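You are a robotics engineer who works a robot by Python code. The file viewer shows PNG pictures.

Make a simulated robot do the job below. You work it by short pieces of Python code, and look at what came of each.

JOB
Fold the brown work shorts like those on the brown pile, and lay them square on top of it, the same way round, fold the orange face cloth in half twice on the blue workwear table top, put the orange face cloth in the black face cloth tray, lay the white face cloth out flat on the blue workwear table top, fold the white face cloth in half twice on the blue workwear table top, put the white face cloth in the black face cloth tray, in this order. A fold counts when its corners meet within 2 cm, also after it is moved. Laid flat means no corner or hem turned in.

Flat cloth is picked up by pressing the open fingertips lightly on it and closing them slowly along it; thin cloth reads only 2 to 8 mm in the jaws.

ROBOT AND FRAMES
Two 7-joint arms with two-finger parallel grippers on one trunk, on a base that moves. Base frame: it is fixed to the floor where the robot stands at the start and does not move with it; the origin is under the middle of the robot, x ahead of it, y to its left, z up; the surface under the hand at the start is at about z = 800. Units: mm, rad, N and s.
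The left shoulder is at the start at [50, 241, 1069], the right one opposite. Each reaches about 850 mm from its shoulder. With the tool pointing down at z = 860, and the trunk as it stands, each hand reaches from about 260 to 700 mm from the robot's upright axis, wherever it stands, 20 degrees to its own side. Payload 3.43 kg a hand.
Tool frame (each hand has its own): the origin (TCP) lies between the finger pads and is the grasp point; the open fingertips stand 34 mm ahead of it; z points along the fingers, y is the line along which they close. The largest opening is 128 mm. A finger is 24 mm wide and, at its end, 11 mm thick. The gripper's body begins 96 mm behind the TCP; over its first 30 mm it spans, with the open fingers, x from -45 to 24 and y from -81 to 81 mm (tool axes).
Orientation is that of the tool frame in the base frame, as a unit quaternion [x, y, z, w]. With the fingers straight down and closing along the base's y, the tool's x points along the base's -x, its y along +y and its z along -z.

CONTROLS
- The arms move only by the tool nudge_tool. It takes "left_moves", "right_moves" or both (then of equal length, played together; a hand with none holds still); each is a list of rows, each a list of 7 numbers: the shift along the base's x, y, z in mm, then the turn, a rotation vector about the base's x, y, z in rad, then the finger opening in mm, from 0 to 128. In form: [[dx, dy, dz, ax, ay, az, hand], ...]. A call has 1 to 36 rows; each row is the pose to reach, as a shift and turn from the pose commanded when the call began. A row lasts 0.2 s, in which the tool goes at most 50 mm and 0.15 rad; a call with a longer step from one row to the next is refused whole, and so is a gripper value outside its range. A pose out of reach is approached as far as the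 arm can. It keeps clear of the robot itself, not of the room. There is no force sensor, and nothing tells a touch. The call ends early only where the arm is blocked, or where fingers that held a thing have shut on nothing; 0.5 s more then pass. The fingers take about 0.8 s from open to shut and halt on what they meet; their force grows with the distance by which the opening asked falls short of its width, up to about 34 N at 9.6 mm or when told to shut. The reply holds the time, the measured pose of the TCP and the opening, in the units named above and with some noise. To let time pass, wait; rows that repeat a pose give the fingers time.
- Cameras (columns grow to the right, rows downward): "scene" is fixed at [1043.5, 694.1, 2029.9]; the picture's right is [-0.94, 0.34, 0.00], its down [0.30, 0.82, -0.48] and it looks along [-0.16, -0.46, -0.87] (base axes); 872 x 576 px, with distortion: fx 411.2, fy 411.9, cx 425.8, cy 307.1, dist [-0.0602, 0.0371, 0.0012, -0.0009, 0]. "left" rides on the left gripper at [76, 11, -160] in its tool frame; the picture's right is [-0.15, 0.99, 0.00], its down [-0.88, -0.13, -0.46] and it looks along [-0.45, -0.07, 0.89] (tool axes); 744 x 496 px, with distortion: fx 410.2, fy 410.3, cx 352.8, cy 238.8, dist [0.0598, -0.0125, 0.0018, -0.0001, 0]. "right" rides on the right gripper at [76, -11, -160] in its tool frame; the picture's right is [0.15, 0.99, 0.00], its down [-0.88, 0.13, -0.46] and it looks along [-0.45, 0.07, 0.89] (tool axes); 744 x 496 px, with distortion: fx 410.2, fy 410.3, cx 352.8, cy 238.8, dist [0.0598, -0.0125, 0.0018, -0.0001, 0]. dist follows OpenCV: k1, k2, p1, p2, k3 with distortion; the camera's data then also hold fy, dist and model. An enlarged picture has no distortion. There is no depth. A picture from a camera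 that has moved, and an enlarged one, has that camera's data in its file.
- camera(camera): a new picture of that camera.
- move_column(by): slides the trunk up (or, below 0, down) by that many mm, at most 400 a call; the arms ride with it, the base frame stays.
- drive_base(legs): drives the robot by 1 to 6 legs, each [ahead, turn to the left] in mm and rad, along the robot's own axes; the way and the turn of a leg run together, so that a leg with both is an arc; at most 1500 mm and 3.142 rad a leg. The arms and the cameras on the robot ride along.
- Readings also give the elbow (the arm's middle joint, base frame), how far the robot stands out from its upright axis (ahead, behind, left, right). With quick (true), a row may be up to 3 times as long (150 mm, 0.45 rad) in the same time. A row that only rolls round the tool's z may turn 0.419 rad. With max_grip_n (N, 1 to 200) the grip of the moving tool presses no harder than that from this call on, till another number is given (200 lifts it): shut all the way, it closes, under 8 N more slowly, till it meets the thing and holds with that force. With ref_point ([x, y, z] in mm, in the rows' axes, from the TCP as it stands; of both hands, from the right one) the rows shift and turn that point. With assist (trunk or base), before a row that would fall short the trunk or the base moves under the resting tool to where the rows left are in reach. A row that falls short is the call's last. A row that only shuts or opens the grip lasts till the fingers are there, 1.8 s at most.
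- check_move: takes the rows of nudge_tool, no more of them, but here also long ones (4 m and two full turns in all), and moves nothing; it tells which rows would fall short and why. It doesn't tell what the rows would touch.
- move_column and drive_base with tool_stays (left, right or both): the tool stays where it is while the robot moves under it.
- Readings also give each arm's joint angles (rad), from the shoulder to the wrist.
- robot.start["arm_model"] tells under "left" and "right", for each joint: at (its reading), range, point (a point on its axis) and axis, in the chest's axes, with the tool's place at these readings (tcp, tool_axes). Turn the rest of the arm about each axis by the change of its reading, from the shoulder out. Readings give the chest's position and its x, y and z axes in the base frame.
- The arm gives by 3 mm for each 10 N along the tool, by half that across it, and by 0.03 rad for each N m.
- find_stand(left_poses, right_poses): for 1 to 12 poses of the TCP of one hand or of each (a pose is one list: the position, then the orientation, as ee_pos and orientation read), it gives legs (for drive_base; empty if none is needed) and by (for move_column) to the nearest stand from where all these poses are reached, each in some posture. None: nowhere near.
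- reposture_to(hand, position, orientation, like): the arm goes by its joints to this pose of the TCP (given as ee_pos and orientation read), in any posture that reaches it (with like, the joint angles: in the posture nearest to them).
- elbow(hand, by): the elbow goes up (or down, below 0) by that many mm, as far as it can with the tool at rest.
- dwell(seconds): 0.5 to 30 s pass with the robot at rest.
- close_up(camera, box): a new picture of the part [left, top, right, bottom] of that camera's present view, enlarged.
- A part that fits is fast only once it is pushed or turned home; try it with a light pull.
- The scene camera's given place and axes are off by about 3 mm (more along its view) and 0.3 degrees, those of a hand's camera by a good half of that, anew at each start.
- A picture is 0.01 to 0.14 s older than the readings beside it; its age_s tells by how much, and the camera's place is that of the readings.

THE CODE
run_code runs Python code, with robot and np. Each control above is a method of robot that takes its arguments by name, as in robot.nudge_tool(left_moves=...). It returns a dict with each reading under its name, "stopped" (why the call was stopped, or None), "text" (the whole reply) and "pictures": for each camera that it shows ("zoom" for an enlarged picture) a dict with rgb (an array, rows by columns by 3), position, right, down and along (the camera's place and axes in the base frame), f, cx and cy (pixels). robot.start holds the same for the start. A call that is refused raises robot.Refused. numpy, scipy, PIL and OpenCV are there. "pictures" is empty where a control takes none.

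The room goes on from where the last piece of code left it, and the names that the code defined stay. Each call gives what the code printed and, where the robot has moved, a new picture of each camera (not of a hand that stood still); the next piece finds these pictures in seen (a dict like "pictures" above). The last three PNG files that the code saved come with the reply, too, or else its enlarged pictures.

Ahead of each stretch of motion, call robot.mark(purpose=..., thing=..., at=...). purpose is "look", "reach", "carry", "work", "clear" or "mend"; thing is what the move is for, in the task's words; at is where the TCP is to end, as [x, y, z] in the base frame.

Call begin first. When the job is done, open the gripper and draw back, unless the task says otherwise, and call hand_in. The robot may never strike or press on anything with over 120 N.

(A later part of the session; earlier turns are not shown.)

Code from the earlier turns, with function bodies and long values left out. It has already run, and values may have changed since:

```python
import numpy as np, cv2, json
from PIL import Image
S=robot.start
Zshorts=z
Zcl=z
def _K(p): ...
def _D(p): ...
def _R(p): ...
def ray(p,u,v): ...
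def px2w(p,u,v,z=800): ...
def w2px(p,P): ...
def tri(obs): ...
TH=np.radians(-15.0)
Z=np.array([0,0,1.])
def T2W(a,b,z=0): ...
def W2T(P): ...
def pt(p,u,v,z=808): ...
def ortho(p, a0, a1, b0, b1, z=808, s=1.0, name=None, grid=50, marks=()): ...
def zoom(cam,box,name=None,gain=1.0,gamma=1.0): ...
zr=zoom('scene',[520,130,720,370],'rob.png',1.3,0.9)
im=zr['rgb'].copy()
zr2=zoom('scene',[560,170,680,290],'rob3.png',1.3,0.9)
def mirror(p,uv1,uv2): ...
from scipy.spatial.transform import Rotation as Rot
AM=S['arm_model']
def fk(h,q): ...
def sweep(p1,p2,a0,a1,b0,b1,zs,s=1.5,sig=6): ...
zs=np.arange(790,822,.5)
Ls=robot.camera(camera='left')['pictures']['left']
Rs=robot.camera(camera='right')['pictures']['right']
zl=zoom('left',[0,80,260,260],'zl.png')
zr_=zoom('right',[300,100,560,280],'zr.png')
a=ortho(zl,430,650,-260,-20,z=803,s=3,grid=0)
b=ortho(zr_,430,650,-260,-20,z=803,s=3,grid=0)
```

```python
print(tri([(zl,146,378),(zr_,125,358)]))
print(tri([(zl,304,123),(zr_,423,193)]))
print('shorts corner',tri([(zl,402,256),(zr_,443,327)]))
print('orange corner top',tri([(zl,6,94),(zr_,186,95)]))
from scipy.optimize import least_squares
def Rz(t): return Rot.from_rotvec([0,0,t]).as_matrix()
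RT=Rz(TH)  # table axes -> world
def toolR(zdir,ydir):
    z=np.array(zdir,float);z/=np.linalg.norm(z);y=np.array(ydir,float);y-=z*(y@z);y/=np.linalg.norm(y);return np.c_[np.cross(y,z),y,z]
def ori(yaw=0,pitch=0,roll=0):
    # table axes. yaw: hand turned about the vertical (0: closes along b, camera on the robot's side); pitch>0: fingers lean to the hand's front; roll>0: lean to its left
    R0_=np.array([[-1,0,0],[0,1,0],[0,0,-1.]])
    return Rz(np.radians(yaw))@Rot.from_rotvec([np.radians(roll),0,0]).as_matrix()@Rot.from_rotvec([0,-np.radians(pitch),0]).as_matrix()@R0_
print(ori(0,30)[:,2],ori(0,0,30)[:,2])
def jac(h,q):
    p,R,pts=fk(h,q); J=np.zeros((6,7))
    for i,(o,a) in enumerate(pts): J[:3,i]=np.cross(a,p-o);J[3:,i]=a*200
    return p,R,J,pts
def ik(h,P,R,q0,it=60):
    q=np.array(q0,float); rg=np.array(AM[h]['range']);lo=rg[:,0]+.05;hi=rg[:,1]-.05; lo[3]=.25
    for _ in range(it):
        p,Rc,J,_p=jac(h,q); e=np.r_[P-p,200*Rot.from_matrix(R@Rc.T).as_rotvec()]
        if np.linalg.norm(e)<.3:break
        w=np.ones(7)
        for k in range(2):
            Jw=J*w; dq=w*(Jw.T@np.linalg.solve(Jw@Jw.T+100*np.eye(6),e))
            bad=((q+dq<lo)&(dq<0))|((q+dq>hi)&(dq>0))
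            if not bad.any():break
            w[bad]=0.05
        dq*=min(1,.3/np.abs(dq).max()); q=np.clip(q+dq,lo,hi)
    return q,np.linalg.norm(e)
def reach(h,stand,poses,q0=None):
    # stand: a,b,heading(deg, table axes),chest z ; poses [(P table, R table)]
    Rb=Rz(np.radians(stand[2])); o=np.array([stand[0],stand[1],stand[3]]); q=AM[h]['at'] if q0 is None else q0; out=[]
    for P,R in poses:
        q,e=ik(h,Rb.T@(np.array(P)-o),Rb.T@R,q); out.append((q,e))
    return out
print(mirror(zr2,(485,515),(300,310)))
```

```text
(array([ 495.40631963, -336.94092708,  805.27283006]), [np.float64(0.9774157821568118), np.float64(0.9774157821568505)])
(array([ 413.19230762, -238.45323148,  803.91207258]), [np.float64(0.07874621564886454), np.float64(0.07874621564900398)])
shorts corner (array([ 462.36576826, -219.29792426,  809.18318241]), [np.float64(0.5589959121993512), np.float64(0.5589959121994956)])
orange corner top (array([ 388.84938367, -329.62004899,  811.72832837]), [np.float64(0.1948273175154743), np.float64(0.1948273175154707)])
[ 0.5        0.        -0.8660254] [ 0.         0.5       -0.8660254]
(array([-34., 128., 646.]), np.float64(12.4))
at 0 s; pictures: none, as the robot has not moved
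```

```python
ZT=804.5
KP=dict(WL=pt(Zshorts,211,408,809),WR=pt(Zshorts,238,130,809),HLo=pt(Zshorts,645,516,809),HRo=pt(Zshorts,603,60,809),HLi=pt(Zshorts,624,288,809),HRi=pt(Zshorts,619,241,809),CR=pt(Zshorts,468,263,809))
for k,v in KP.items(): print(k,v)
print('hand cams:',pt(Ls,145,172,809),pt(Ls,419,221,809),pt(Ls,478,232,809),pt(Ls,731,280,809))
def segd(p1,q1,p2,q2):
    t=np.linspace(0,1,9)[:,None];A=p1+t*(q1-p1);d=q2-p2
    s=np.clip((A-p2)@d/(d@d+1e-9),0,1)[:,None]; return np.linalg.norm(A-(p2+s*d),axis=1).min()
def caps(Sh,E,P,R):
    z=R[:,2];y=R[:,1];x=R[:,0];W=P-236*z
    return [(Sh,E,58),(E,W,48),(W,P-150*z,48),(P-115*z-60*y,P-115*z+60*y,40),(P-160*z,P-160*z+76*x,30),(P-100*z,P+30*z,20)]
def elbows(Sh,W,n=24):
    d=W-Sh;L=np.linalg.norm(d)
    if L>603: return []
    u=d/L;x=(L*L+310.6**2-300.6**2)/(2*L);r=np.sqrt(max(310.6**2-x*x,0));e1=Z-u*(u@Z);e1/=np.linalg.norm(e1);e2=np.cross(u,e1)
    return [Sh+u*x+r*(np.cos(t)*e1+np.sin(t)*e2) for t in np.radians(np.arange(-120,121,30))]
def clear(stand,PL,RL,PR,RR):
    Rb=Rz(np.radians(stand[2]));o=np.array([stand[0],stand[1],stand[3]])
    body=[(o+Rb@[30,-60,60],o+Rb@[30,-60,-220],110),(o+Rb@[30,60,60],o+Rb@[30,60,-220],110)]
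    A=[]
    for sg,P,R in ((1,PL,RL),(-1,PR,RR)):
        Sh=o+Rb@[50,241*sg,0];es=elbows(Sh,P-236*R[:,2]); l=[]
        for E in es:
            W=P-236*R[:,2]
            if np.arccos((W-E)@R[:,2]/300.6)>1.9 or E[2]<ZT+110: continue
            c=caps(Sh,E,P,R); m=min(segd(a,b,c_,d)-r-r2 for a,b,r in c[1:] for c_,d,r2 in body)
            l.append((c,m))
        if not l: return -999
        A.append(l)
    best=-999
    for c1,m1 in A[0]:
        for c2,m2 in A[1]:
            m=min(m1+30,m2+30)
            if m<best: continue
            m=min(m,min(segd(a,b,c_,d)-r-r2 for a,b,r in c1 for c_,d,r2 in c2)); best=max(best,m)
    return best
def tcp(tip,R): return np.array(tip,float)-34*R[:,2]
import itertools,time
t0=time.time()
res=[]
for b0,hd,cz in itertools.product([60,120,180,240,300],[0,15,30,45],[1070,1150]):
    st=(245,b0,hd,cz); o=np.array([245,b0,cz]);Sh=o+Rz(np.radians(hd))@[50,-241,0]
    # least pitch of the right hand at the start
    ok=None
    for pit in range(10,61,5):
        R=ori(25,pit);P=tcp([990,350,ZT+5],R)
        if np.linalg.norm(P-236*R[:,2]-Sh)<595: ok=pit;break
    if ok is None: continue
    RR=ori(0,45);out=[]
    for lp in (20,40,55):
        RL=ori(-90,lp); out.append(int(clear(st,tcp([525,-75,ZT+20],RL),RL,tcp([962,5,ZT+20],RR),RR)))
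    print(st,'pitch',ok,out)
print(time.time()-t0)
```

```text
WL [1021.3  373.   809. ]
WR [987.5 -18.4 809. ]
HLo [554.2 540.4 809. ]
HRo [498.6 -94.6 809. ]
HLi [529.4 257.3 809. ]
HRi [524.5 191.1 809. ]
CR [711.8 206.8 809. ]
hand cams: [504.  -91.5 809. ] [524.8 192.6 809. ] [530.2 258.5 809. ] [555.6 548.8 809. ]
(245, 60, 30, 1070) pitch 40 [50, 44, 45]
(245, 60, 30, 1150) pitch 45 [50, 44, 46]
(245, 60, 45, 1070) pitch 25 [6, 37, 36]
(245, 60, 45, 1150) pitch 25 [32, 37, 37]
(245, 120, 15, 1070) pitch 45 [67, 62, 56]
(245, 120, 15, 1150) pitch 55 [79, 62, 58]
(245, 120, 30, 1070) pitch 30 [23, 55, 47]
(245, 120, 30, 1150) pitch 30 [44, 55, 49]
(245, 120, 45, 1070) pitch 15 [-31, 28, 44]
(245, 120, 45, 1150) pitch 15 [0, 54, 45]
(245, 180, 0, 1070) pitch 60 [60, 94, 83]
(245, 180, 15, 1070) pitch 35 [35, 83, 74]
(245, 180, 15, 1150) pitch 40 [52, 86, 75]
(245, 180, 30, 1070) pitch 20 [-8, 46, 70]
(245, 180, 30, 1150) pitch 25 [17, 84, 71]
(245, 180, 45, 1070) pitch 10 [-54, -6, 45]
(245, 180, 45, 1150) pitch 10 [-12, 43, 64]
(245, 240, 0, 1070) pitch 45 [34, 98, 111]
(245, 240, 0, 1150) pitch 55 [46, 106, 112]
(245, 240, 15, 1070) pitch 30 [9, 67, 97]
(245, 240, 15, 1150) pitch 30 [31, 103, 107]
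(245, 240, 30, 1070) pitch 15 [-29, 21, 65]
(245, 240, 30, 1150) pitch 15 [5, 63, 78]
(245, 240, 45, 1070) pitch 10 [-76, -27, 18]
(245, 240, 45, 1150) pitch 10 [-56, 20, 39]
(245, 300, 0, 1070) pitch 40 [17, 80, 120]
(245, 300, 0, 1150) pitch 45 [38, 102, 120]
(245, 300, 15, 1070) pitch 25 [-999, 47, 92]
(245, 300, 15, 1150) pitch 25 [-999, 82, 100]
(245, 300, 30, 1070) pitch 10 [-999, 4, 44]
(245, 300, 30, 1150) pitch 10 [-999, 30, 54]
(245, 300, 45, 1070) pitch 10 [-999, -47, 2]
(245, 300, 45, 1150) pitch 10 [-999, -35, 0]
2.785264492034912
at 0 s; pictures: none, as the robot has not moved
```

```python
from scipy.spatial.transform import Slerp
def low(R):
    # lowest edge of the fingertips (middle), from the TCP
    x=R[:,0]; s=-np.sign(x[2]) if abs(x[2])>0.05 else 0
    return 34*R[:,2]+12*s*x
def at(tip,R): return np.array(tip,float)-low(R)
def dirv(d): return np.array([np.cos(np.radians(d)),np.sin(np.radians(d)),0])
A0=np.array([527.3,224.8,0]); A1=np.array([1004.4,177.3,0]); dax=(A1-A0)/np.linalg.norm(A1-A0); nax=np.cross(Z,dax)
print('axis',np.degrees(np.arctan2(dax[1],dax[0])))
def mir(P): P=np.array(P,float); return P-2*((P-A0)@nax)*nax
for k in ['WL','HLo','HLi']: print(k,mir(KP[k]))
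def slerp(R1,R2,t): return (Rot.from_rotvec(t*Rot.from_matrix(R2@R1.T).as_rotvec())*Rot.from_matrix(R1)).as_matrix()
def foldpath(P0,P1,R0_,R1_,n,hf=0.8,p=1.0):
    out=[];r=np.linalg.norm((P1-P0)[:2])/2
    for i in range(1,n+1):
        t=i/n; u=t*t*(3-2*t)*.5+.5*t
        P=P0+(P1-P0)*u+Z*hf*r*(4*u*(1-u))**p; R=slerp(R0_,R1_,u); out.append((at(P,R),R))
    return out
gH=np.array([555,543,0])+dirv(-10)*65+dirv(-100)*15+Z*ZT
gW=np.array([953+5,387-4,ZT])
for st,pR in [((245,200,15,1100),45),((245,200,25,1120),35),((245,180,30,1150),30),((245,220,20,1130),35),((245,180,25,1130),40)]:
    RL0,RL1=ori(80,-50),ori(85,-42); RR0,RR1=ori(55,pR),ori(85,50)
    pl=[(at(gH,RL0),RL0)]+foldpath(gH,mir(gH)+Z*22,RL0,RL1,10); pr=[(at(gW+dirv(-35)*25,RR0),RR0)]+foldpath(gW,mir(gW)+Z*22,RR0,RR1,10)
    print(st,pR,[int(clear(st,*l,*r)) for l,r in zip(pl,pr)])
    for h,pp in (('left',pl),('right',pr)):
        o=reach(h,st,pp); print('  ',h,[round(e) for q,e in o],o[0][0].round(1),o[-1][0].round(1))
```

```text
axis -5.685622476638468
WL [982.38299889 -17.89055218 809.        ]
HLo [491.44657633 -89.90859857 809.        ]
HLi [522.95090376 192.52391966 809.        ]
(245, 200, 15, 1100) 45 [259, 230, 224, 218, 200, 168, 141, 115, 106, 77, 49]
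   left [0, 0, 0, 0, 0, 0, 0, 0, 0, 0, 9] [ 1.5  0.9 -1.8  1.3 -0.6  1.4 -1.9] [ 1.3 -0.4 -1.6  1.4 -1.7  0.9 -0.2]
   right [236, 183, 118, 66, 58, 77, 97, 0, 0, 12, 53] [-1.1  2.5  0.8  1.4 -1.4  0.2 -2.8] [-1.1  2.5 -0.1  0.9 -2.4 -1.2 -2.2]
(245, 200, 25, 1120) 35 [252, 222, 216, 211, 206, 174, 130, 106, 75, 57, 49]
   left [0, 0, 0, 0, 0, 0, 0, 0, 0, 46, 108] [ 1.4  0.6 -1.8  1.  -0.7  1.5 -1.9] [ 1.1 -0.4 -1.5  1.3 -1.9  1.  -0.3]
   right [164, 108, 48, 36, 53, 74, 96, 101, 0, 0, 8] [-1.1  2.5  0.7  1.3 -1.2  0.3 -3. ] [-1.1  2.2  0.   1.  -2.7 -1.2 -2.1]
(245, 180, 30, 1150) 30 [249, 219, 212, 207, 203, 180, 133, 104, 80, 62, 68]
   left [0, 0, 0, 0, 0, 0, 0, 0, 0, 55, 108] [ 1.4  0.3 -1.8  0.6 -0.7  1.6 -2.1] [ 1.2 -0.4 -1.7  1.3 -1.6  0.8 -0.4]
   right [166, 108, 42, 31, 46, 66, 165, 0, 0, 0, 3] [-1.1  2.5  0.6  1.3 -1.1  0.3 -3. ] [-1.1  2.1  0.   1.  -2.7 -1.1 -2.2]
(245, 220, 20, 1130) 35 [252, 222, 216, 211, 197, 169, 129, 109, 84, 55, 43]
   left [0, 0, 0, 0, 0, 0, 0, 0, 0, 24, 95] [ 1.4  0.7 -1.8  1.2 -0.7  1.4 -1.9] [ 1.3 -0.4 -1.8  1.3 -1.6  0.7 -0.2]
   right [202, 146, 81, 45, 59, 79, 99, 105, 0, 8, 52] [-1.1  2.5  0.7  1.3 -1.2  0.3 -3. ] [-1.1  2.4 -0.2  1.  -2.4 -1.2 -2.3]
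(245, 180, 25, 1130) 40 [255, 226, 220, 214, 209, 183, 138, 108, 91, 70, 63]
   left [0, 0, 0, 0, 0, 0, 0, 0, 0, 4, 74] [ 1.4  0.6 -1.8  0.9 -0.7  1.6 -2. ] [ 1.  -0.4 -1.5  1.3 -1.9  1.1 -0.4]
   right [183, 125, 54, 30, 45, 66, 111, 94, 0, 0, 11] [-1.1  2.5  0.7  1.3 -1.3  0.2 -2.8] [-1.1  2.2  0.   1.  -2.6 -1.2 -2.2]
at 0 s; pictures: none, as the robot has not moved
```

```python
import warnings; warnings.filterwarnings('ignore')
Rt0={h:fk(h,np.zeros(7))[1] for h in AM}; print({h:Rt0[h].round(2).tolist() for h in AM})
RG=np.array(AM['left']['range']); MY=np.diag([1,-1,1.])
q4s=np.linspace(0.14,2.51,400); wl=lambda q:np.array([20,0,-310.])+Rot.from_rotvec([0,-q,0]).apply([-20,0,-300.]); L4=np.array([np.linalg.norm(wl(q)) for q in q4s])
def sols(h,stand,P,R,n=48,marg=0.08):
    Rb=Rz(np.radians(stand[2]));o=np.array([stand[0],stand[1],stand[3]])
    p=Rb.T@(np.array(P)-o);r=Rb.T@R@Rt0[h].T; w=p-236*(Rb.T@R[:,2])
    if h=='right': w=MY@w; r=MY@r@MY
    Sh=np.array([50,241,0.]);d=w-Sh;L=np.linalg.norm(d)
    if L>604 or L<L4[-1]: return []
    q4=np.interp(-L,-L4,q4s); v=wl(q4)
    ax=np.cross(v,d);R1=Rot.from_rotvec(ax/np.linalg.norm(ax)*np.arccos(np.clip(v@d/L/L,-1,1)))
    Ru=Rot.from_rotvec(np.linspace(0,2*np.pi,n,endpoint=False)[:,None]*d/L)*R1
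    e=Ru.as_euler('YXZ'); Rw=(Ru*Rot.from_rotvec([0,-q4,0])).inv()*Rot.from_matrix(r); f=Rw.as_euler('ZYZ')
    wrap=lambda x:(x+np.pi)%(2*np.pi)-np.pi
    E=Ru.apply([20,0,-310.])+Sh
    if h=='right':E=E@MY
    E=E@Rb.T+o; out=[]
    for i in range(n):
        for s in ([-e[i,0],e[i,1],e[i,2]],[wrap(-e[i,0]+np.pi),np.pi-e[i,1],wrap(e[i,2]+np.pi)]):
            for t in ([f[i,0],-f[i,1],f[i,2]],[wrap(f[i,0]+np.pi),f[i,1],wrap(f[i,2]+np.pi)]):
                q=np.r_[s,q4,t]
                if (q>RG[:,0]+marg).all() and (q<RG[:,1]-marg).all(): out.append((q,E[i]))
    return out
st=(245,180,25,1130)
for h in AM:
    R=ori(55,20);P=np.array([800,200,900.]);s=sols(h,st,P,R);print(len(s)); p,r,_=fk(h,s[0][0]); Rb=Rz(np.radians(st[2]));print(Rb@p+[245,180,1130],np.abs(Rb@r-R).max())
def clear2(stand,PL,RL,PR,RR,ret=False):
    Rb=Rz(np.radians(stand[2]));o=np.array([stand[0],stand[1],stand[3]])
    body=[(o+Rb@[30,-60,60],o+Rb@[30,-60,-220],110),(o+Rb@[30,60,60],o+Rb@[30,60,-220],110)]
    A=[]
    for h,sg,P,R in (('left',1,PL,RL),('right',-1,PR,RR)):
        Sh=o+Rb@[50,241*sg,0]; l=[]
        for q,E in sols(h,stand,P,R,24):
            if q[1]>1.57 or q[5]<0 or E[2]<ZT+110: continue
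            c=caps(Sh,E,P,R); l.append((c,min(segd(a,b,c_,d)-r-r2 for a,b,r in c[1:] for c_,d,r2 in body),q))
        if not l: return -900-(h=='right')
        A.append(l)
    best=-999;bq=None
    for c1,m1,q1 in A[0]:
        for c2,m2,q2 in A[1]:
            m=min(m1+30,m2+30)
            if m<best: continue
            m=min(m,min(segd(a,b,c_,d)-r-r2 for a,b,r in c1 for c_,d,r2 in c2))
            if m>best: best=m;bq=(q1,q2)
    return (best,bq) if ret else best
for b0,hd,cz in itertools.product([120,160,200,240],[5,15,25],[1070,1140]):
    st=(245,b0,hd,cz); ok=None
    for pit in range(20,56,5):
        R=ori(55,pit)
        if [1 for q,E in sols('right',st,at(gW+dirv(-35)*25,R),R,24) if q[1]<1.57]: ok=pit;break
    if ok is None: continue
    out=[]
    for RR in (ori(85,50),ori(55,45),ori(30,40)):
      for lp in (42,52):
        RL=ori(85,-lp); out.append(int(clear2(st,at(mir(gH)+Z*22,RL),RL,at(mir(gW)+Z*22,RR),RR)))
    print(st,ok,out)
```

```text
{'left': [[-1.0, -0.0, -0.0], [-0.0, 1.0, -0.0], [0.0, -0.0, -1.0]], 'right': [[-1.0, -0.0, 0.0], [-0.0, 1.0, -0.0], [-0.0, -0.0, -1.0]]}
0
Traceback (most recent call last):
  File "code12", line 28, in <module>
    R=ori(55,20);P=np.array([800,200,900.]);s=sols(h,st,P,R);print(len(s)); p,r,_=fk(h,s[0][0]); Rb=Rz(np.radians(st[2]));print(Rb@p+[245,180,1130],np.abs(Rb@r-R).max())
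                                                                                       ~^^^
IndexError: list index out of range
at 0 s; pictures: none, as the robot has not moved
```

```python
st=(245,180,25,1130)
for h in AM:
    R=ori(55,20);P=np.array([700,250,900.]);s=sols(h,st,P,R);print(len(s)); p,r,_=fk(h,s[0][0]); Rb=Rz(np.radians(st[2]));print(Rb@p+[245,180,1130],np.abs(Rb@r-R).max())
def clear2(stand,PL,RL,PR,RR,ret=False):
    Rb=Rz(np.radians(stand[2]));o=np.array([stand[0],stand[1],stand[3]])
    body=[(o+Rb@[30,-60,60],o+Rb@[30,-60,-220],110),(o+Rb@[30,60,60],o+Rb@[30,60,-220],110)]
    A=[]
    for h,sg,P,R in (('left',1,PL,RL),('right',-1,PR,RR)):
        Sh=o+Rb@[50,241*sg,0]; l=[]
        for q,E in sols(h,stand,P,R,24):
            if q[1]>1.57 or q[5]<0 or E[2]<ZT+110: continue
            c=caps(Sh,E,P,R); l.append((c,min(segd(a,b,c_,d)-r-r2 for a,b,r in c[1:] for c_,d,r2 in body),q))
        if not l: return -900-(h=='right')
        A.append(l)
    best=-999;bq=None
    for c1,m1,q1 in A[0]:
        for c2,m2,q2 in A[1]:
            m=min(m1+30,m2+30)
            if m<best: continue
            m=min(m,min(segd(a,b,c_,d)-r-r2 for a,b,r in c1 for c_,d,r2 in c2))
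            if m>best: best=m;bq=(q1,q2)
    return (best,bq) if ret else best
for b0,hd,cz in itertools.product([120,160,200,240],[5,15,25],[1070,1140]):
    st=(245,b0,hd,cz); ok=None
    for pit in range(20,56,5):
        R=ori(55,pit)
        if [1 for q,E in sols('right',st,at(gW+dirv(-35)*25,R),R,24) if q[1]<1.57]: ok=pit;break
    if ok is None: continue
    out=[]
    for RR in (ori(85,50),ori(55,45),ori(30,40)):
      for lp in (42,52):
        RL=ori(85,-lp); out.append(int(clear2(st,at(mir(gH)+Z*22,RL),RL,at(mir(gW)+Z*22,RR),RR)))
    print(st,ok,out)
```

```text
10
[699.97753967 250.24911392 899.93492455] 0.00021690247272260516
26
[700.12067395 249.82580208 900.03668137] 8.17263008378033e-05
(245, 120, 15, 1070) 50 [102, 100, 102, 100, 102, 100]
(245, 120, 25, 1070) 35 [79, 93, 92, 93, 90, 93]
(245, 120, 25, 1140) 40 [96, 93, 96, 93, 96, 93]
(245, 160, 15, 1070) 45 [74, 106, 106, 109, 105, 109]
(245, 160, 15, 1140) 50 [88, 109, 115, 109, 109, 109]
(245, 160, 25, 1070) 30 [-900, 84, -900, 98, -900, 96]
(245, 160, 25, 1140) 35 [-900, 105, -900, 105, -900, 105]
(245, 200, 5, 1070) 55 [-901, -901, 108, 126, -901, -901]
(245, 200, 15, 1070) 40 [-900, 76, -900, 113, -900, 110]
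(245, 200, 15, 1140) 40 [-900, 91, -900, 125, -900, 110]
(245, 200, 25, 1070) 25 [-900, -900, -900, -900, -900, -900]
(245, 200, 25, 1140) 25 [-900, -900, -900, -900, -900, -900]
(245, 240, 5, 1070) 45 [-900, -901, -900, 116, -900, 75]
(245, 240, 5, 1140) 50 [-901, -901, 105, 126, 76, 99]
(245, 240, 15, 1070) 35 [-900, -900, -900, -900, -900, -900]
(245, 240, 15, 1140) 35 [-900, -900, -900, -900, -900, -900]
(245, 240, 25, 1070) 20 [-900, -900, -900, -900, -900, -900]
(245, 240, 25, 1140) 20 [-900, -900, -900, -900, -900, -900]
at 0 s; pictures: none, as the robot has not moved
```

```python
CUR={}; LAST={}
def upd(r,sync=False):
    LAST.clear(); LAST.update(r)
    if sync:
        for h in ('left','right'):
            if sync is True or sync==h: CUR[h]=[RT.T@np.array(r[h+'_ee_pos'],float),RT.T@Rot.from_quat(r[h+'_orientation']).as_matrix(),CUR[h][2] if h in CUR else 128.]
    return r
upd(S,True)
def meas(h): return RT.T@np.array(LAST[h+'_ee_pos'],float),RT.T@Rot.from_quat(LAST[h+'_orientation']).as_matrix()
def stand():
    x,y,t=LAST['robot x, y, heading']; p=W2T([x,y,0]); return np.array([p[0],p[1],np.degrees(t-TH),LAST['chest position'][2]]).round(1)
def report():
    print('stopped:',LAST.get('stopped'),'| stand',stand(),'t',LAST.get('clock'))
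    for h in ('left','right'):
        P,R=meas(h); print(h,'tip',(P+low(CUR[h][1])).round(1),'err',(P-CUR[h][0]).round(1),'rot',Rot.from_matrix(R@CUR[h][1].T).as_rotvec().round(3),'w',LAST[h+'_width'],'q',np.round(LAST[h+'_joint angles'],2))
def rows(h,poses):
    P0,R0_,_=CUR[h]
    return [[float(x) for x in np.r_[RT@(P-P0),RT@Rot.from_matrix(R@R0_.T).as_rotvec(),np.clip(w,0,128)]] for P,R,w in poses]
def go(left=None,right=None,check=False,**kw):
    n=max(len(left or []),len(right or [])); a={}; pp={}
    for h,p in (('left',left),('right',right)):
        if p: pp[h]=list(p)+[p[-1]]*(n-len(p)); a[h+'_moves']=rows(h,pp[h])
    if check:
        r=robot.check_move(**a); print(r['text']); return r
    r=robot.nudge_tool(**a,**kw); upd(r)
    for h in pp: CUR[h]=[np.array(pp[h][-1][0],float),pp[h][-1][1],pp[h][-1][2]]
    if r['stopped'] or 'short' in r['text']:
        print('!!',r['text'])
        for h in pp: upd(r,h)
    return r
from scipy.interpolate import PchipInterpolator
def path(start,wps,v=42.,om=.13,n=None,ease=True):
    # smooth path of rows through waypoints (P,R,w); the turn runs together with the way
    pts=[start]+list(wps)
    d=[max(np.linalg.norm(b[0]-a[0])/v,np.linalg.norm(Rot.from_matrix(b[1]@a[1].T).as_rotvec())/om,.05) for a,b in zip(pts,pts[1:])]
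    s=np.r_[0,np.cumsum(d)]; f=PchipInterpolator(s,np.array([p[0] for p in pts],float)) if len(pts)>2 else (lambda x:pts[0][0]+(pts[1][0]-pts[0][0])*x/s[-1])
    sl=Slerp(s,Rot.from_matrix([p[1] for p in pts])); N=n or max(1,int(np.ceil(s[-1]*(1.15 if ease else 1))))
    while True:
        t=np.arange(1,N+1)/N; u=(.7*t+.3*t*t*(3-2*t)) if ease else t; x=np.clip(u*s[-1],0,s[-1])
        out=[(np.array(f(k)),sl(k).as_matrix(),float(np.interp(k,s,[p[2] for p in pts]))) for k in x]
        al=[start]+out
        if all(np.linalg.norm(b[0]-a[0])<49 and np.linalg.norm(Rot.from_matrix(b[1]@a[1].T).as_rotvec())<.147 for a,b in zip(al,al[1:])): return out
        N+=1
def both(wl_,wr_,**k):
    a=path(CUR['left'],wl_,**k);b=path(CUR['right'],wr_,**k);n=max(len(a),len(b));k.pop('n',None)
    return path(CUR['left'],wl_,n=n,**k),path(CUR['right'],wr_,n=n,**k)
def mark(purpose,thing,P): robot.mark(purpose=purpose,thing=thing,at=[float(x) for x in RT@np.array(P,float)])
def simlegs(st,legs):
    a,b,t=st[0],st[1],np.radians(st[2]); tr=[]
    for d,th in legs:
        for i in range(20):
            a+=d/20*np.cos(t+th/40);b+=d/20*np.sin(t+th/40);t+=th/20;tr.append((a,b,np.degrees(t)))
    return np.array(tr)
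def twoarcs(st,tg,x0=None):
    dth=np.radians(tg[2]-st[2])
    f=lambda x:simlegs(st,[(x[0],x[1]),(x[0],dth-x[1])])[-1,:2]-np.array(tg[:2])
    x=least_squares(f,x0 or [150,0.1]).x; return [[float(x[0]),float(x[1])],[float(x[0]),float(dth-x[1])]]
st=(245,125,25,1069)
RL0,RL1=ori(80,-50),ori(85,-44); RR0,RR1=ori(55,38),ori(80,48)
pl=[(at(gH,RL0),RL0)]+foldpath(gH,mir(gH)+Z*22,RL0,RL1,10); pr=[(at(gW+dirv(-35)*25,RR0),RR0)]+foldpath(gW,mir(gW)+Z*22,RR0,RR1,10)
for l,r in zip(pl,pr):
    c=clear2(st,*l,*r,ret=True); print(c if np.isscalar(c) else (int(c[0]),c[1][0].round(1),c[1][1].round(1)))
legs=twoarcs(stand(),st); print(legs)
mark('reach','brown work shorts',gH+Z*150)
upd(robot.drive_base(legs=legs),True); report(); print(LAST['text'])
```

```text
(234, array([ 1.4,  0.6, -1.4,  0.7, -0.9,  1.8, -1.9]), array([ 1.2,  0. , -0.5,  0.7, -2.5,  1.2,  2.9]))
(220, array([ 1.3,  0.6, -1. ,  1. , -1.1,  1.9, -1.6]), array([ 1.1, -0. , -0.2,  0.9, -2.7,  1.4,  2.8]))
(217, array([ 1.3,  0.6, -1. ,  1.2, -1. ,  1.9, -1.3]), array([ 1.1,  0.1, -0.2,  1.1, -2.6,  1.5,  2.8]))
(210, array([ 1.4,  0.5, -0.9,  1.4, -1. ,  1.8, -1.1]), array([ 1.1,  0. ,  0. ,  1.2, -2.7,  1.7,  2.7]))
(204, array([ 1.3,  0.3, -0.6,  1.5, -1.1,  1.9, -0.8]), array([ 1.1,  0.2,  0. ,  1.3, -2.6,  1.8,  2.7]))
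(197, array([ 1.4,  0.1, -0.6,  1.6, -1.2,  1.8, -0.6]), array([ 1.1,  0.4, -0.2,  1.3, -2.2,  1.8,  2.7]))
(169, array([ 1.3, -0. , -0.6,  1.6, -1.4,  1.8, -0.4]), array([ 1.1,  0.7, -0.4,  1.4, -1.8,  1.6,  2.7]))
(125, array([ 1.2, -0.2, -0.7,  1.7, -1.6,  1.8, -0.4]), array([ 1. ,  0.9, -0.3,  1.4, -1.7,  1.6,  2.6]))
(100, array([ 1.1, -0.2, -0.9,  1.7, -1.7,  1.6, -0.4]), array([ 1. ,  1.1, -0.5,  1.4, -1.4,  1.4,  2.4]))
(92, array([ 1.1, -0.3, -1.2,  1.6, -1.7,  1.4, -0.4]), array([ 1.1,  1.3, -1. ,  1.3, -1.1,  1.2,  2.1]))
(85, array([ 1.1, -0.3, -1.4,  1.5, -1.7,  1.1, -0.4]), array([ 1.5,  1.3, -1.7,  1.3, -0.7,  1. ,  1.8]))
[[136.976264832067, 0.32151824338346546], [136.976264832067, -0.14523998893203818]]
stopped: None | stand [ 244.4  123.3   24.9 1068.6] t 2.6
left tip [ 644.5  301.  1017. ] err [0. 0. 0.] rot [0. 0. 0.] w 128.1 q [ 2.14  0.13 -1.66  1.29 -1.02  1.71 -1.96]
right tip [ 727.2  -30.2 1013.4] err [0. 0. 0.] rot [0. 0. 0.] w 128.1 q [-0.22  2.24  0.53  1.83 -0.88  1.61 -2.62]
clock: 2.6
left_ee_pos: [700.5, 123.9, 1051.0]
left_orientation: [-0.086, 0.996, 0.001, -0.001]
left_width: 128.1
left_joint angles: [2.143, 0.127, -1.662, 1.292, -1.019, 1.712, -1.963]
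left_elbow: [528.0, 364.0, 1235.0]
right_ee_pos: [694.7, -217.4, 1047.4]
right_orientation: [-0.085, 0.996, 0.0, -0.001]
right_width: 128.1
right_joint angles: [-0.218, 2.239, 0.527, 1.831, -0.88, 1.607, -2.615]
right_elbow: [456.0, -398.0, 1260.0]
trunk travel left (down, up): [-240.0, 161.0]
robot x, y, heading: [268.0, 55.8, 0.172]
stands out: [490.0, 280.0, 320.0, 550.0]
chest position: [265.7, 54.1, 1068.6]
chest axes: [[0.9853, 0.1707, -0.0004], [-0.1707, 0.9853, 0.0], [0.0004, 0.0, 1.0]]
at 3 s; pictures: scene, right, left
```

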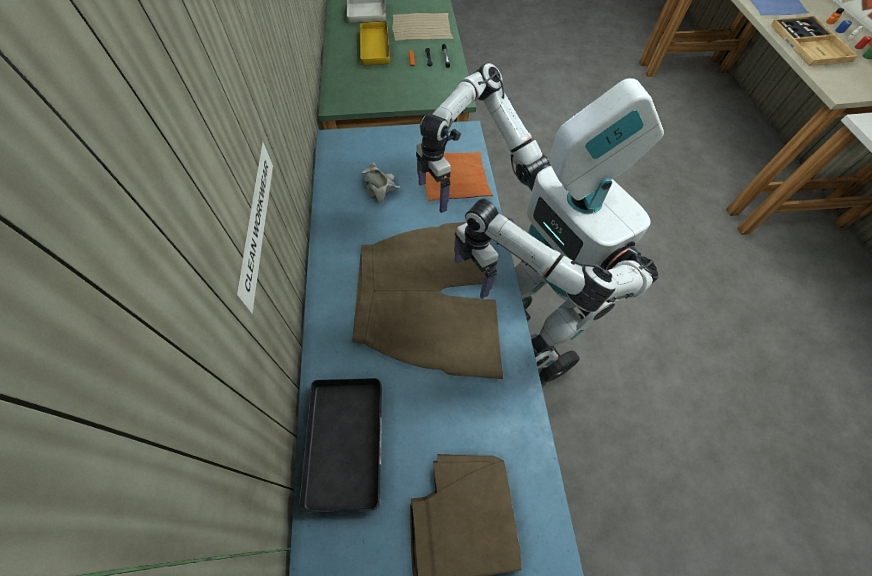

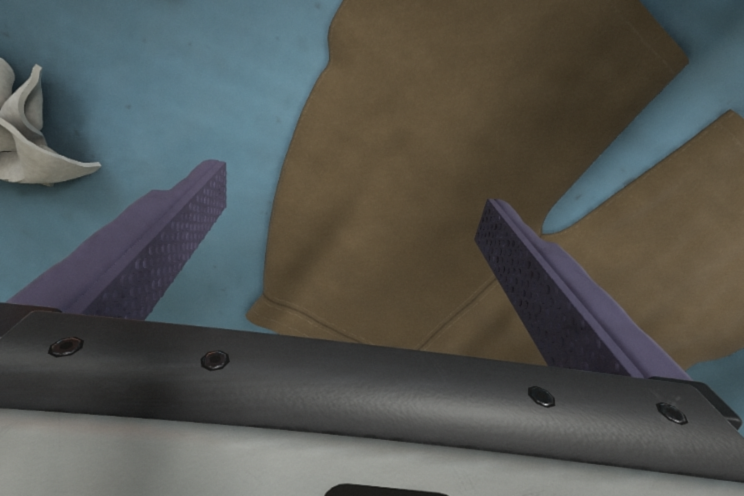

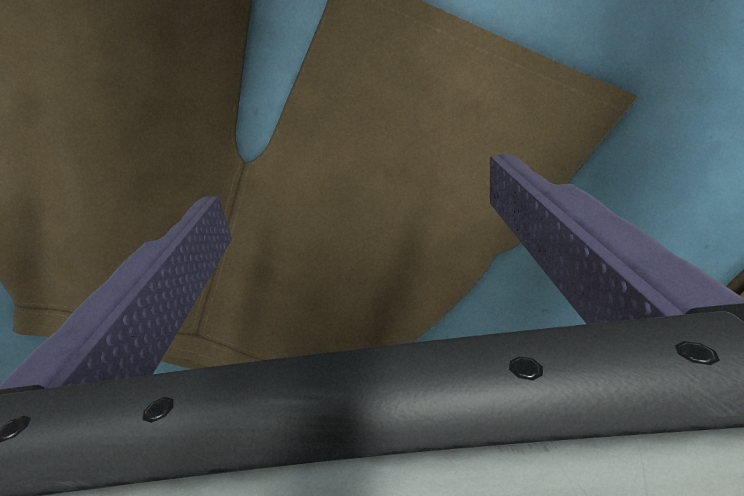

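```python
Lp,Rp=seen['left'],seen['right']
print('HLo',pt(Lp,637,96,809),'CR',pt(Lp,245,163,809),pt(Rp,541,233,809),'WR',pt(Lp,13,332,809),pt(Rp,247,316,809),'HRi',pt(Rp,688,62,809),'HLi',pt(Rp,731,110,809))
print(tri([(Lp,245,163),(Rp,541,233)]))
ortho(Zshorts,900,1060,280,460,z=809,s=4,name='w.png',grid=20)
RL0,RL1=ori(80,-50),ori(85,-44); RR0,RR1=ori(235,-38),ori(260,-48)
gH=np.array([555,544,0])+dirv(-10)*65+dirv(-100)*15+Z*ZT
preL=(at(gH+dirv(170)*25+Z*60,RL0),RL0,50); preR=(at(gW+dirv(-35)*0+Z*60,RR0),RR0,50)
pl=path(CUR['left'],[preL]); 
Rm=ori(-75,-15)
pr=path(CUR['right'],[(np.array([830,120,1020.]),ori(-60,-15),90),preR]); print(len(pl),len(pr))
go(left=pl,check=True); go(left=pl,right=pr,check=True)
for q,E in sols('right',stand(),preR[0],RR0,24): print(q.round(2),E.round(0))
```

```text
HLo [553.4 544.3 809. ] CR [716.8 209.9 809. ] [716.7 203.8 809. ] WR [1002.6  -16.2  809. ] [988.9  -9.3 809. ] HRi [529.9 187.5 809. ] HLi [535.2 253.6 809. ]
(array([747.86839148,  15.62402021, 802.43901887]), [np.float64(0.7885410079091453), np.float64(0.788541007908967)])
12 24
every row is in reach
right hand would fall short: row 19, 20, 21, 22, 23, 24 (row 19: joint 1, 2 at its end (1 is at the shoulder); short by 31.0 mm and 0.105 rad; another posture of the arm reaches the last pose; with assist the robot looks for a place from which the rows are in reach)
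[ 1.21 -0.2   0.05  0.78  0.13 -1.38  2.77] [630. 104. 980.]
[ 1.22 -0.1  -0.2   0.78  0.35 -1.35  2.87] [644.  83. 981.]
[ 1.25 -0.01 -0.44  0.78 -2.58  1.31 -0.18] [658.  63. 988.]
[ 1.3   0.07 -0.68  0.78 -2.36  1.24 -0.1 ] [ 670.   44. 1001.]
[ 1.37  0.14 -0.93  0.78 -2.14  1.17 -0.03] [ 680.   30. 1019.]
[ 1.46  0.19 -1.19  0.78 -1.92  1.08  0.02] [ 686.   19. 1041.]
[ 1.55  0.21 -1.45  0.78 -1.69  0.98  0.05] [ 689.   14. 1066.]
[ 1.65  0.21 -1.72  0.78 -1.45  0.88  0.05] [ 688.   14. 1091.]
[ 1.75  0.18 -1.98  0.78 -1.19  0.78  0.01] [ 684.   19. 1116.]
[ 1.83  0.13 -2.23  0.78 -0.89  0.69 -0.06] [ 676.   29. 1137.]
[ 1.9   0.06 -2.48  0.78 -0.55  0.63 -0.19] [ 665.   44. 1155.]
[ 1.23 -0.3   0.29  0.78 -0.1  -1.38  2.66] [616. 124. 986.]
at 3 s; pictures: scene, w.png
```

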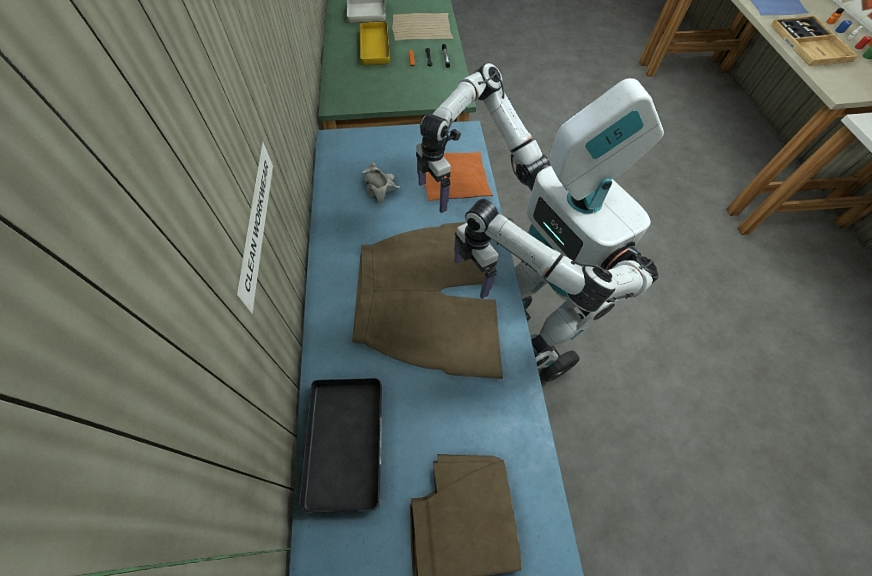

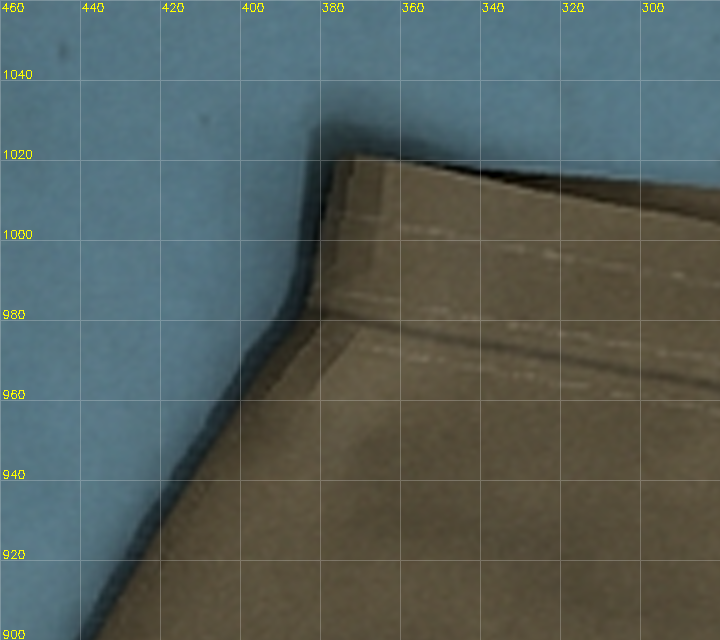

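```python
def repost(h,P,R,like=None):
    k=dict(hand=h,position=[float(x) for x in RT@P],orientation=[float(x) for x in Rot.from_matrix(RT@R).as_quat()])
    if like is not None: k['like']=[float(x) for x in like]
    r=robot.reposture_to(**k); upd(r,h); print(r['text'][:0] if not r['stopped'] else r['text']); return r
mark('reach','brown work shorts',preL[0])
go(left=pl); report()
mark('reach','brown work shorts',preR[0]+Z*50)
try:
    repost('right',preR[0]+Z*50,RR0,[1.65,0.21,-1.72,0.78,-1.45,0.88,0.05])
except robot.Refused as e: print('refused',e)
report()
```

```text
stopped: None | stand [ 244.9  123.5   24.9 1068.3] t 5.4
left tip [592.3 522.4 864.3] err [ 0.5  0.1 -0.2] rot [-0.005  0.     0.002] w 50.2 q [ 1.6   0.68 -1.74  0.89 -0.64  1.82 -1.92]
right tip [ 727.5  -30.3 1013.6] err [ 0.2 -0.   0.2] rot [0. 0. 0.] w 128.1 q [-0.22  2.24  0.53  1.83 -0.88  1.61 -2.62]

stopped: None | stand [ 244.9  123.5   24.9 1068.3] t 10.1
left tip [592.4 522.2 864.5] err [ 0.6 -0.1 -0. ] rot [-0.001  0.    -0.001] w 50.2 q [ 1.61  0.68 -1.74  0.89 -0.64  1.81 -1.92]
right tip [958.2 383.3 914.4] err [0. 0. 0.] rot [0. 0. 0.] w 128.1 q [ 1.71  0.18 -1.65  0.71 -1.45  0.98  0.01]
at 10 s; pictures: scene, right, left
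```

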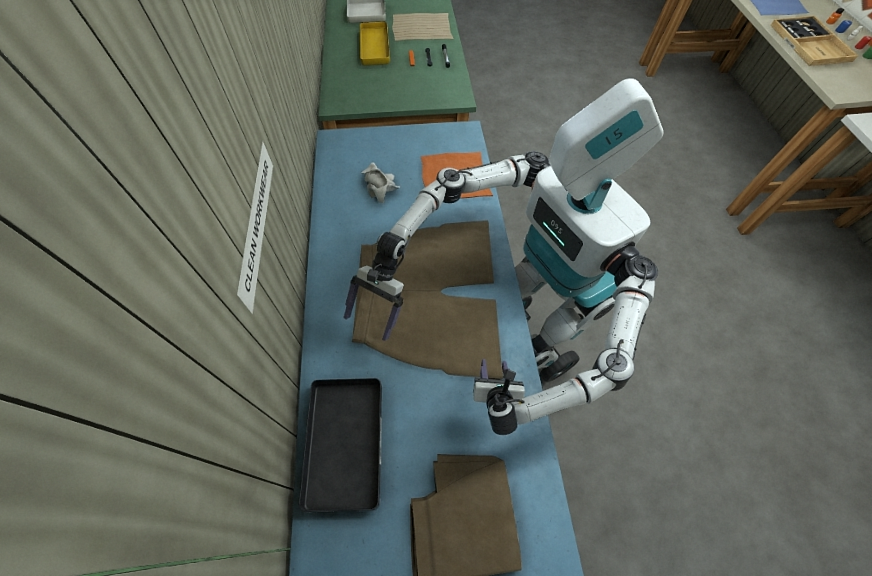

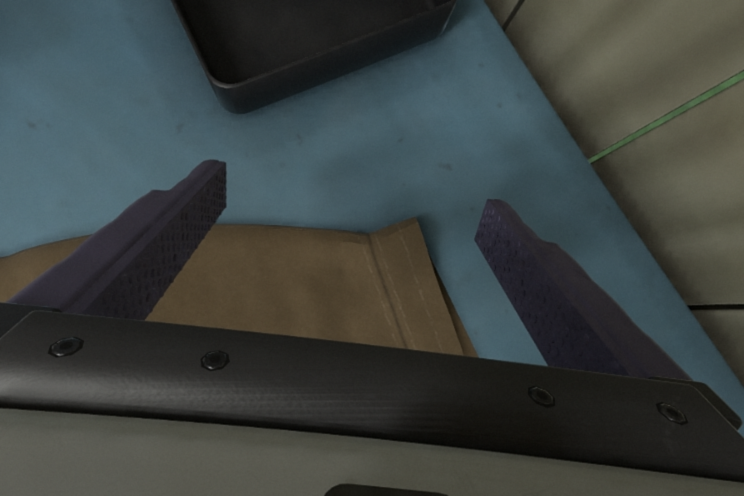

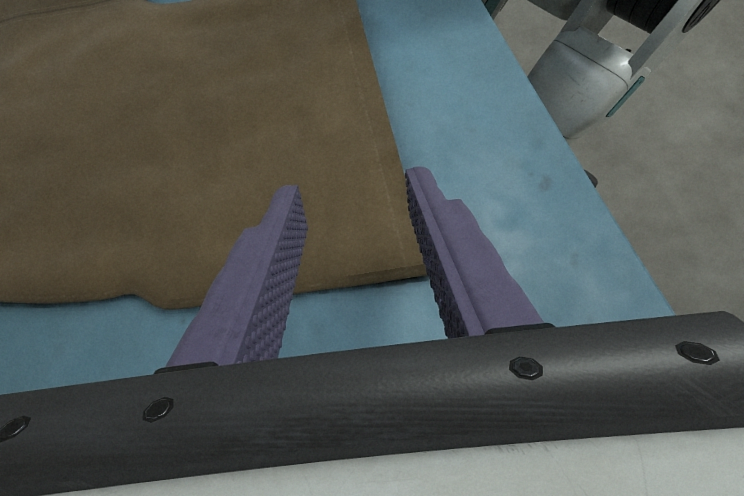

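```python
Lq,Rq=seen['left'],seen['right']
def T3(obs):
    X,e=tri(obs); return W2T(X).round(1),np.round(e,1)
print('WL',T3([(Rq,415,217),(Zshorts,211,408)]))
print('band',T3([(Rq,369,234),(Zshorts,248,414)]))
print('notch',T3([(Lq,135,295),(Zshorts,470,488),(Lp,497,255)]))
Zs2=zoom('scene',[320,300,440,390])
o1=ortho(Rq,900,1100,300,520,z=804,s=3,grid=0); o2=ortho(Zshorts,900,1100,300,520,z=804,s=3,grid=0)
Image.fromarray(np.clip(np.hstack([o1,o2])*1.6,0,255).astype(np.uint8)).save('a.png')
o1=ortho(Lq,440,700,400,620,z=804,s=3,grid=0); o2=ortho(Zshorts,440,700,400,620,z=804,s=3,grid=0)
Image.fromarray(np.clip(np.hstack([o1,o2])*1.3,0,255).astype(np.uint8)).save('b.png')
```

```text
WL (array([1020. ,  378.6,  821.7]), array([0.8, 0.8]))
band (array([982.2, 384.6, 811.9]), array([2.9, 2.9]))
notch (array([740.8, 497.2, 811.1]), array([4.3, 3.7, 0.8]))
at 10 s; pictures: a.png, b.png
```

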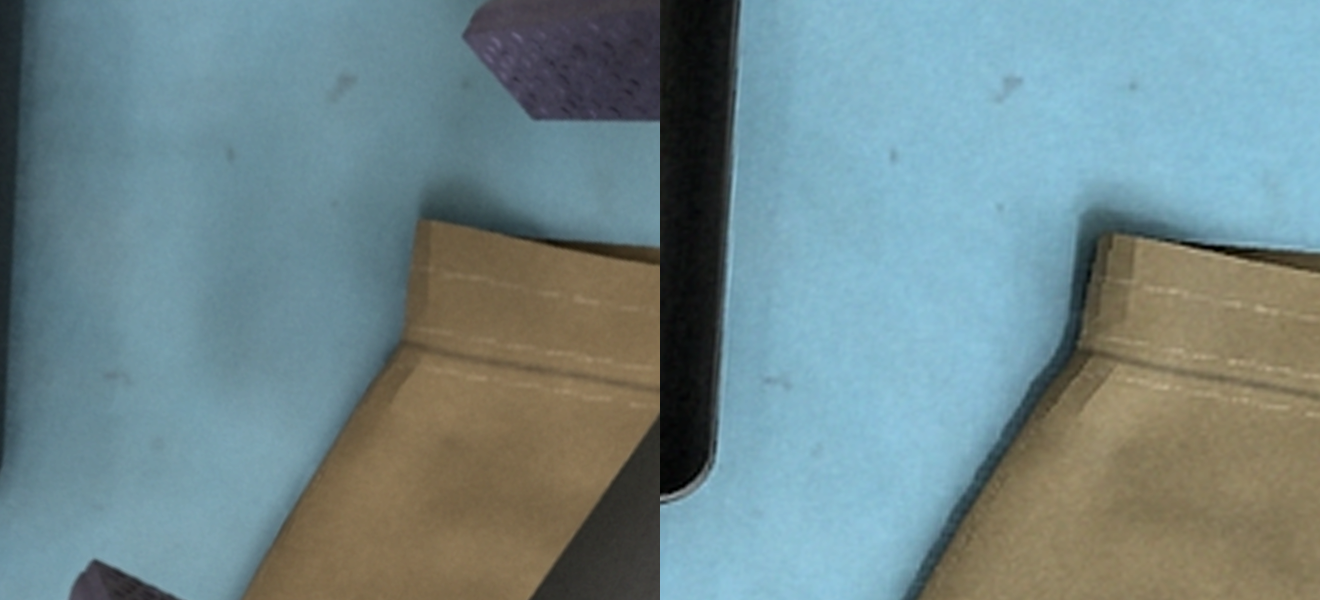

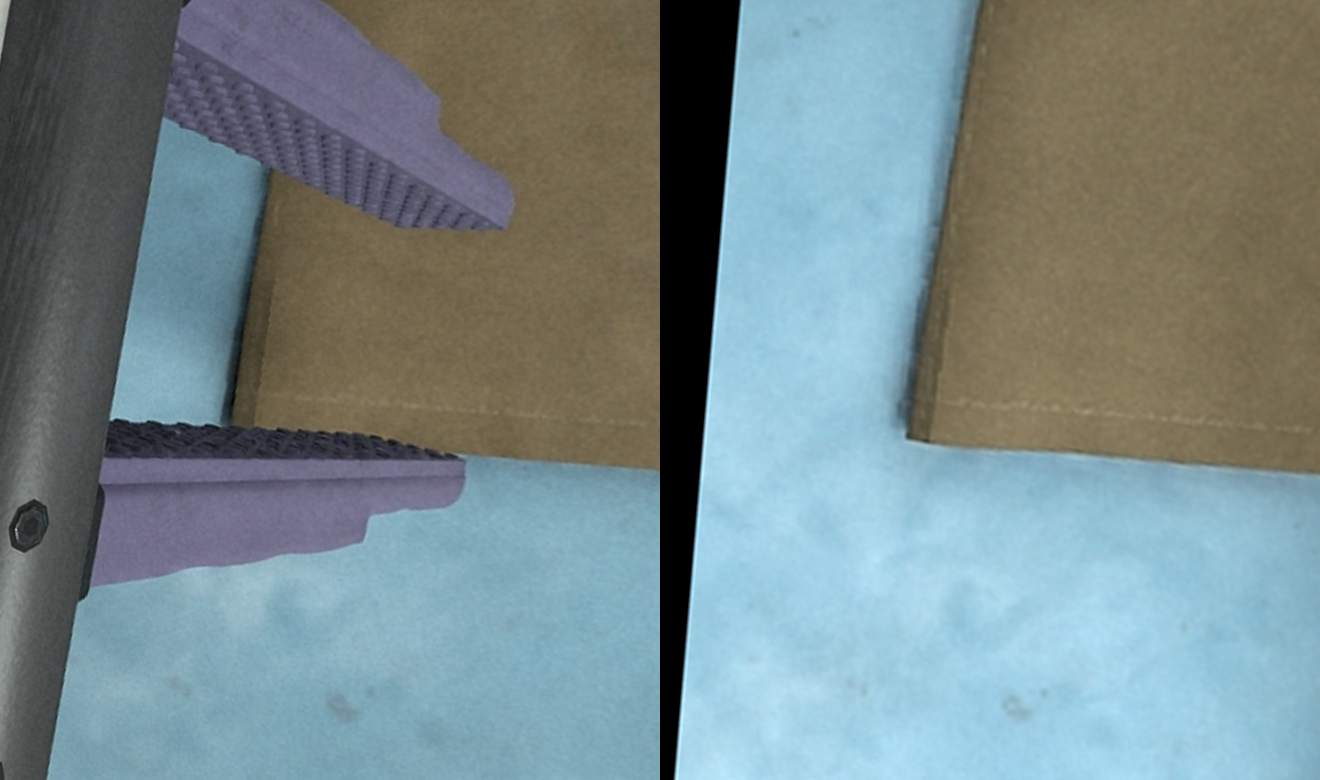

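```python
gH=np.array([555,544,0])+dirv(-10)*65+dirv(-100)*16+Z*ZT
gW=np.array([960,383,ZT]); dH=dirv(170); dW=dirv(-35)   # toward the corners
cH=gH+dH*25; cW=gW+dW*25
l=path(CUR['left'],[(at(cH+Z*14,RL0),RL0,50)],n=6,v=25); r=path(CUR['right'],[(at(cW+Z*40,RR0),RR0,55),(at(cW+Z*18,RR0),RR0,50)],n=6,v=25)
l+=[(at(cH+Z*z,RL0),RL0,50) for z in (8,4,2)]; r+=[(at(cW+Z*z,RR0),RR0,50) for z in (10,5,2)]
mark('reach','brown work shorts',l[-1][0])
go(left=l,right=r); report()
```

```text
stopped: None | stand [ 244.9  123.5   24.9 1069.1] t 12.3
left tip [591.6 521.6 806.6] err [0.  0.3 0.1] rot [-0.001  0.    -0.001] w 50.2 q [ 1.51  0.66 -1.78  0.86 -0.65  1.74 -2.01]
right tip [981.1 368.7 806.5] err [0.6 0.  0. ] rot [-0.002 -0.005  0.005] w 49.6 q [ 1.52  0.16 -1.64  0.6  -1.46  0.82 -0.13]
at 12 s; pictures: scene, right, left
```

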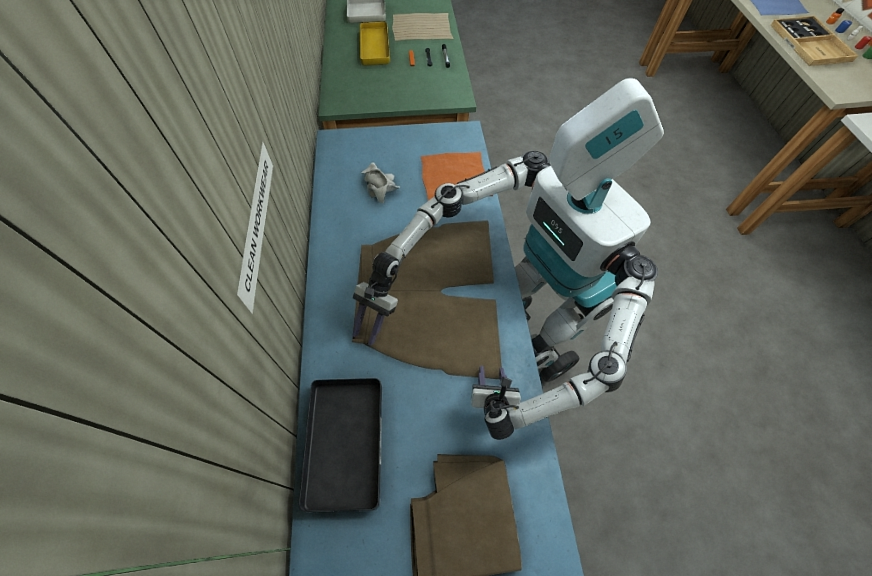

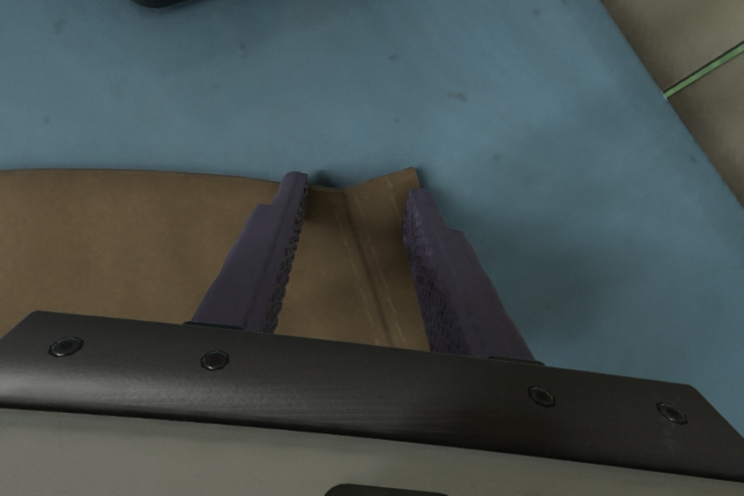

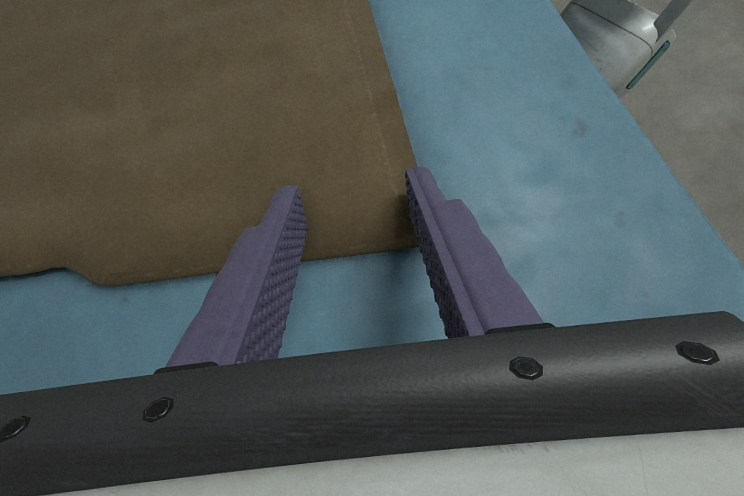

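```python
Ld,Rd=seen['left'],seen['right']
print(T3([(Rq,446,166),(Rd,459,96)]),T3([(Rq,299,140),(Rd,242,48)]),T3([(Rq,386,139),(Rd,365,57)]),T3([(Rq,180,128),(Rd,57,17)]))
print(T3([(Lq,545,183),(Ld,580,128)]))
zs=np.arange(792,815,.5)
print(sweep(Lq,Ld,445,520,440,540,zs,s=3,sig=12),sweep(Rq,Rd,1020,1100,380,470,zs,s=3,sig=10), 'cloth',sweep(Lq,Ld,660,760,400,480,zs,s=3,sig=10))
a=zoom('left',[240,140,480,300],'a.png',1.5); b=zoom('right',[240,130,480,290],'b.png',2.0)
```

```text
(array([1074. ,  406.7,  799. ]), array([0., 0.])) (array([973.5, 478.6, 806.9]), array([0.3, 0.3])) (array([1037.7,  450.7,  799.7]), array([2.2, 2.2])) (array([896.6, 526.5, 809.8]), array([1.3, 1.3]))
(array([464.7, 506.7, 805.7]), array([0., 0.]))
(np.float64(811.5), np.float32(0.39)) (np.float64(792.0), np.float32(0.52)) cloth (np.float64(813.5), np.float32(0.27))
at 12 s; pictures: a.png, b.png
```

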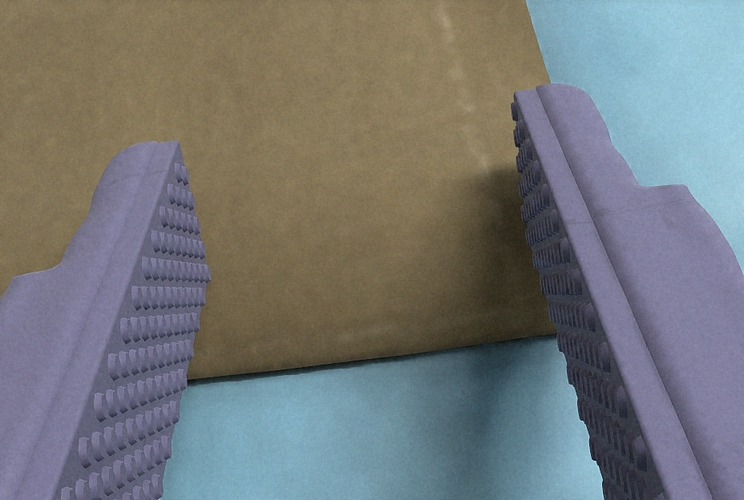

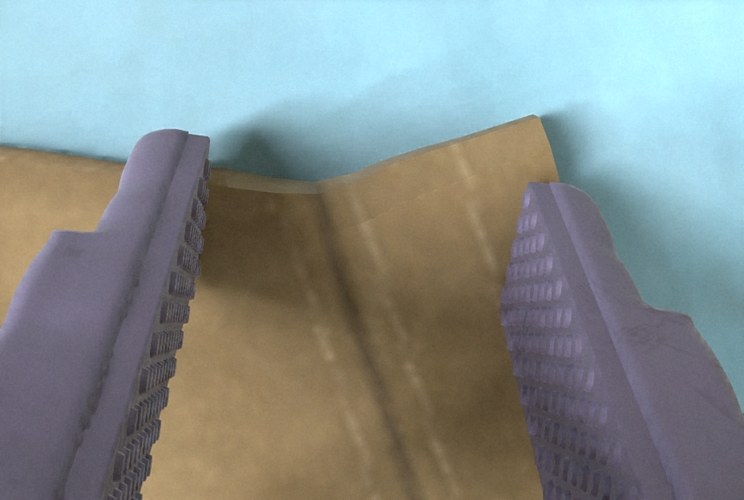

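```python
go(left=[(at(cH+Z*-1,RL0),RL0,50)],right=[(at(cW+Z*-1,RR0),RR0,50)]); report()
```

```text
stopped: None | stand [ 244.9  123.5   24.9 1069.1] t 12.8
left tip [591.5 521.5 803.4] err [-0.1  0.2 -0.1] rot [-0.001  0.    -0.001] w 50.2 q [ 1.51  0.66 -1.78  0.85 -0.65  1.74 -2.02]
right tip [981.1 368.9 803.7] err [0.6 0.2 0.2] rot [-0.003 -0.003  0.005] w 49.6 q [ 1.52  0.16 -1.64  0.59 -1.46  0.82 -0.14]
at 13 s; pictures: scene, left
```

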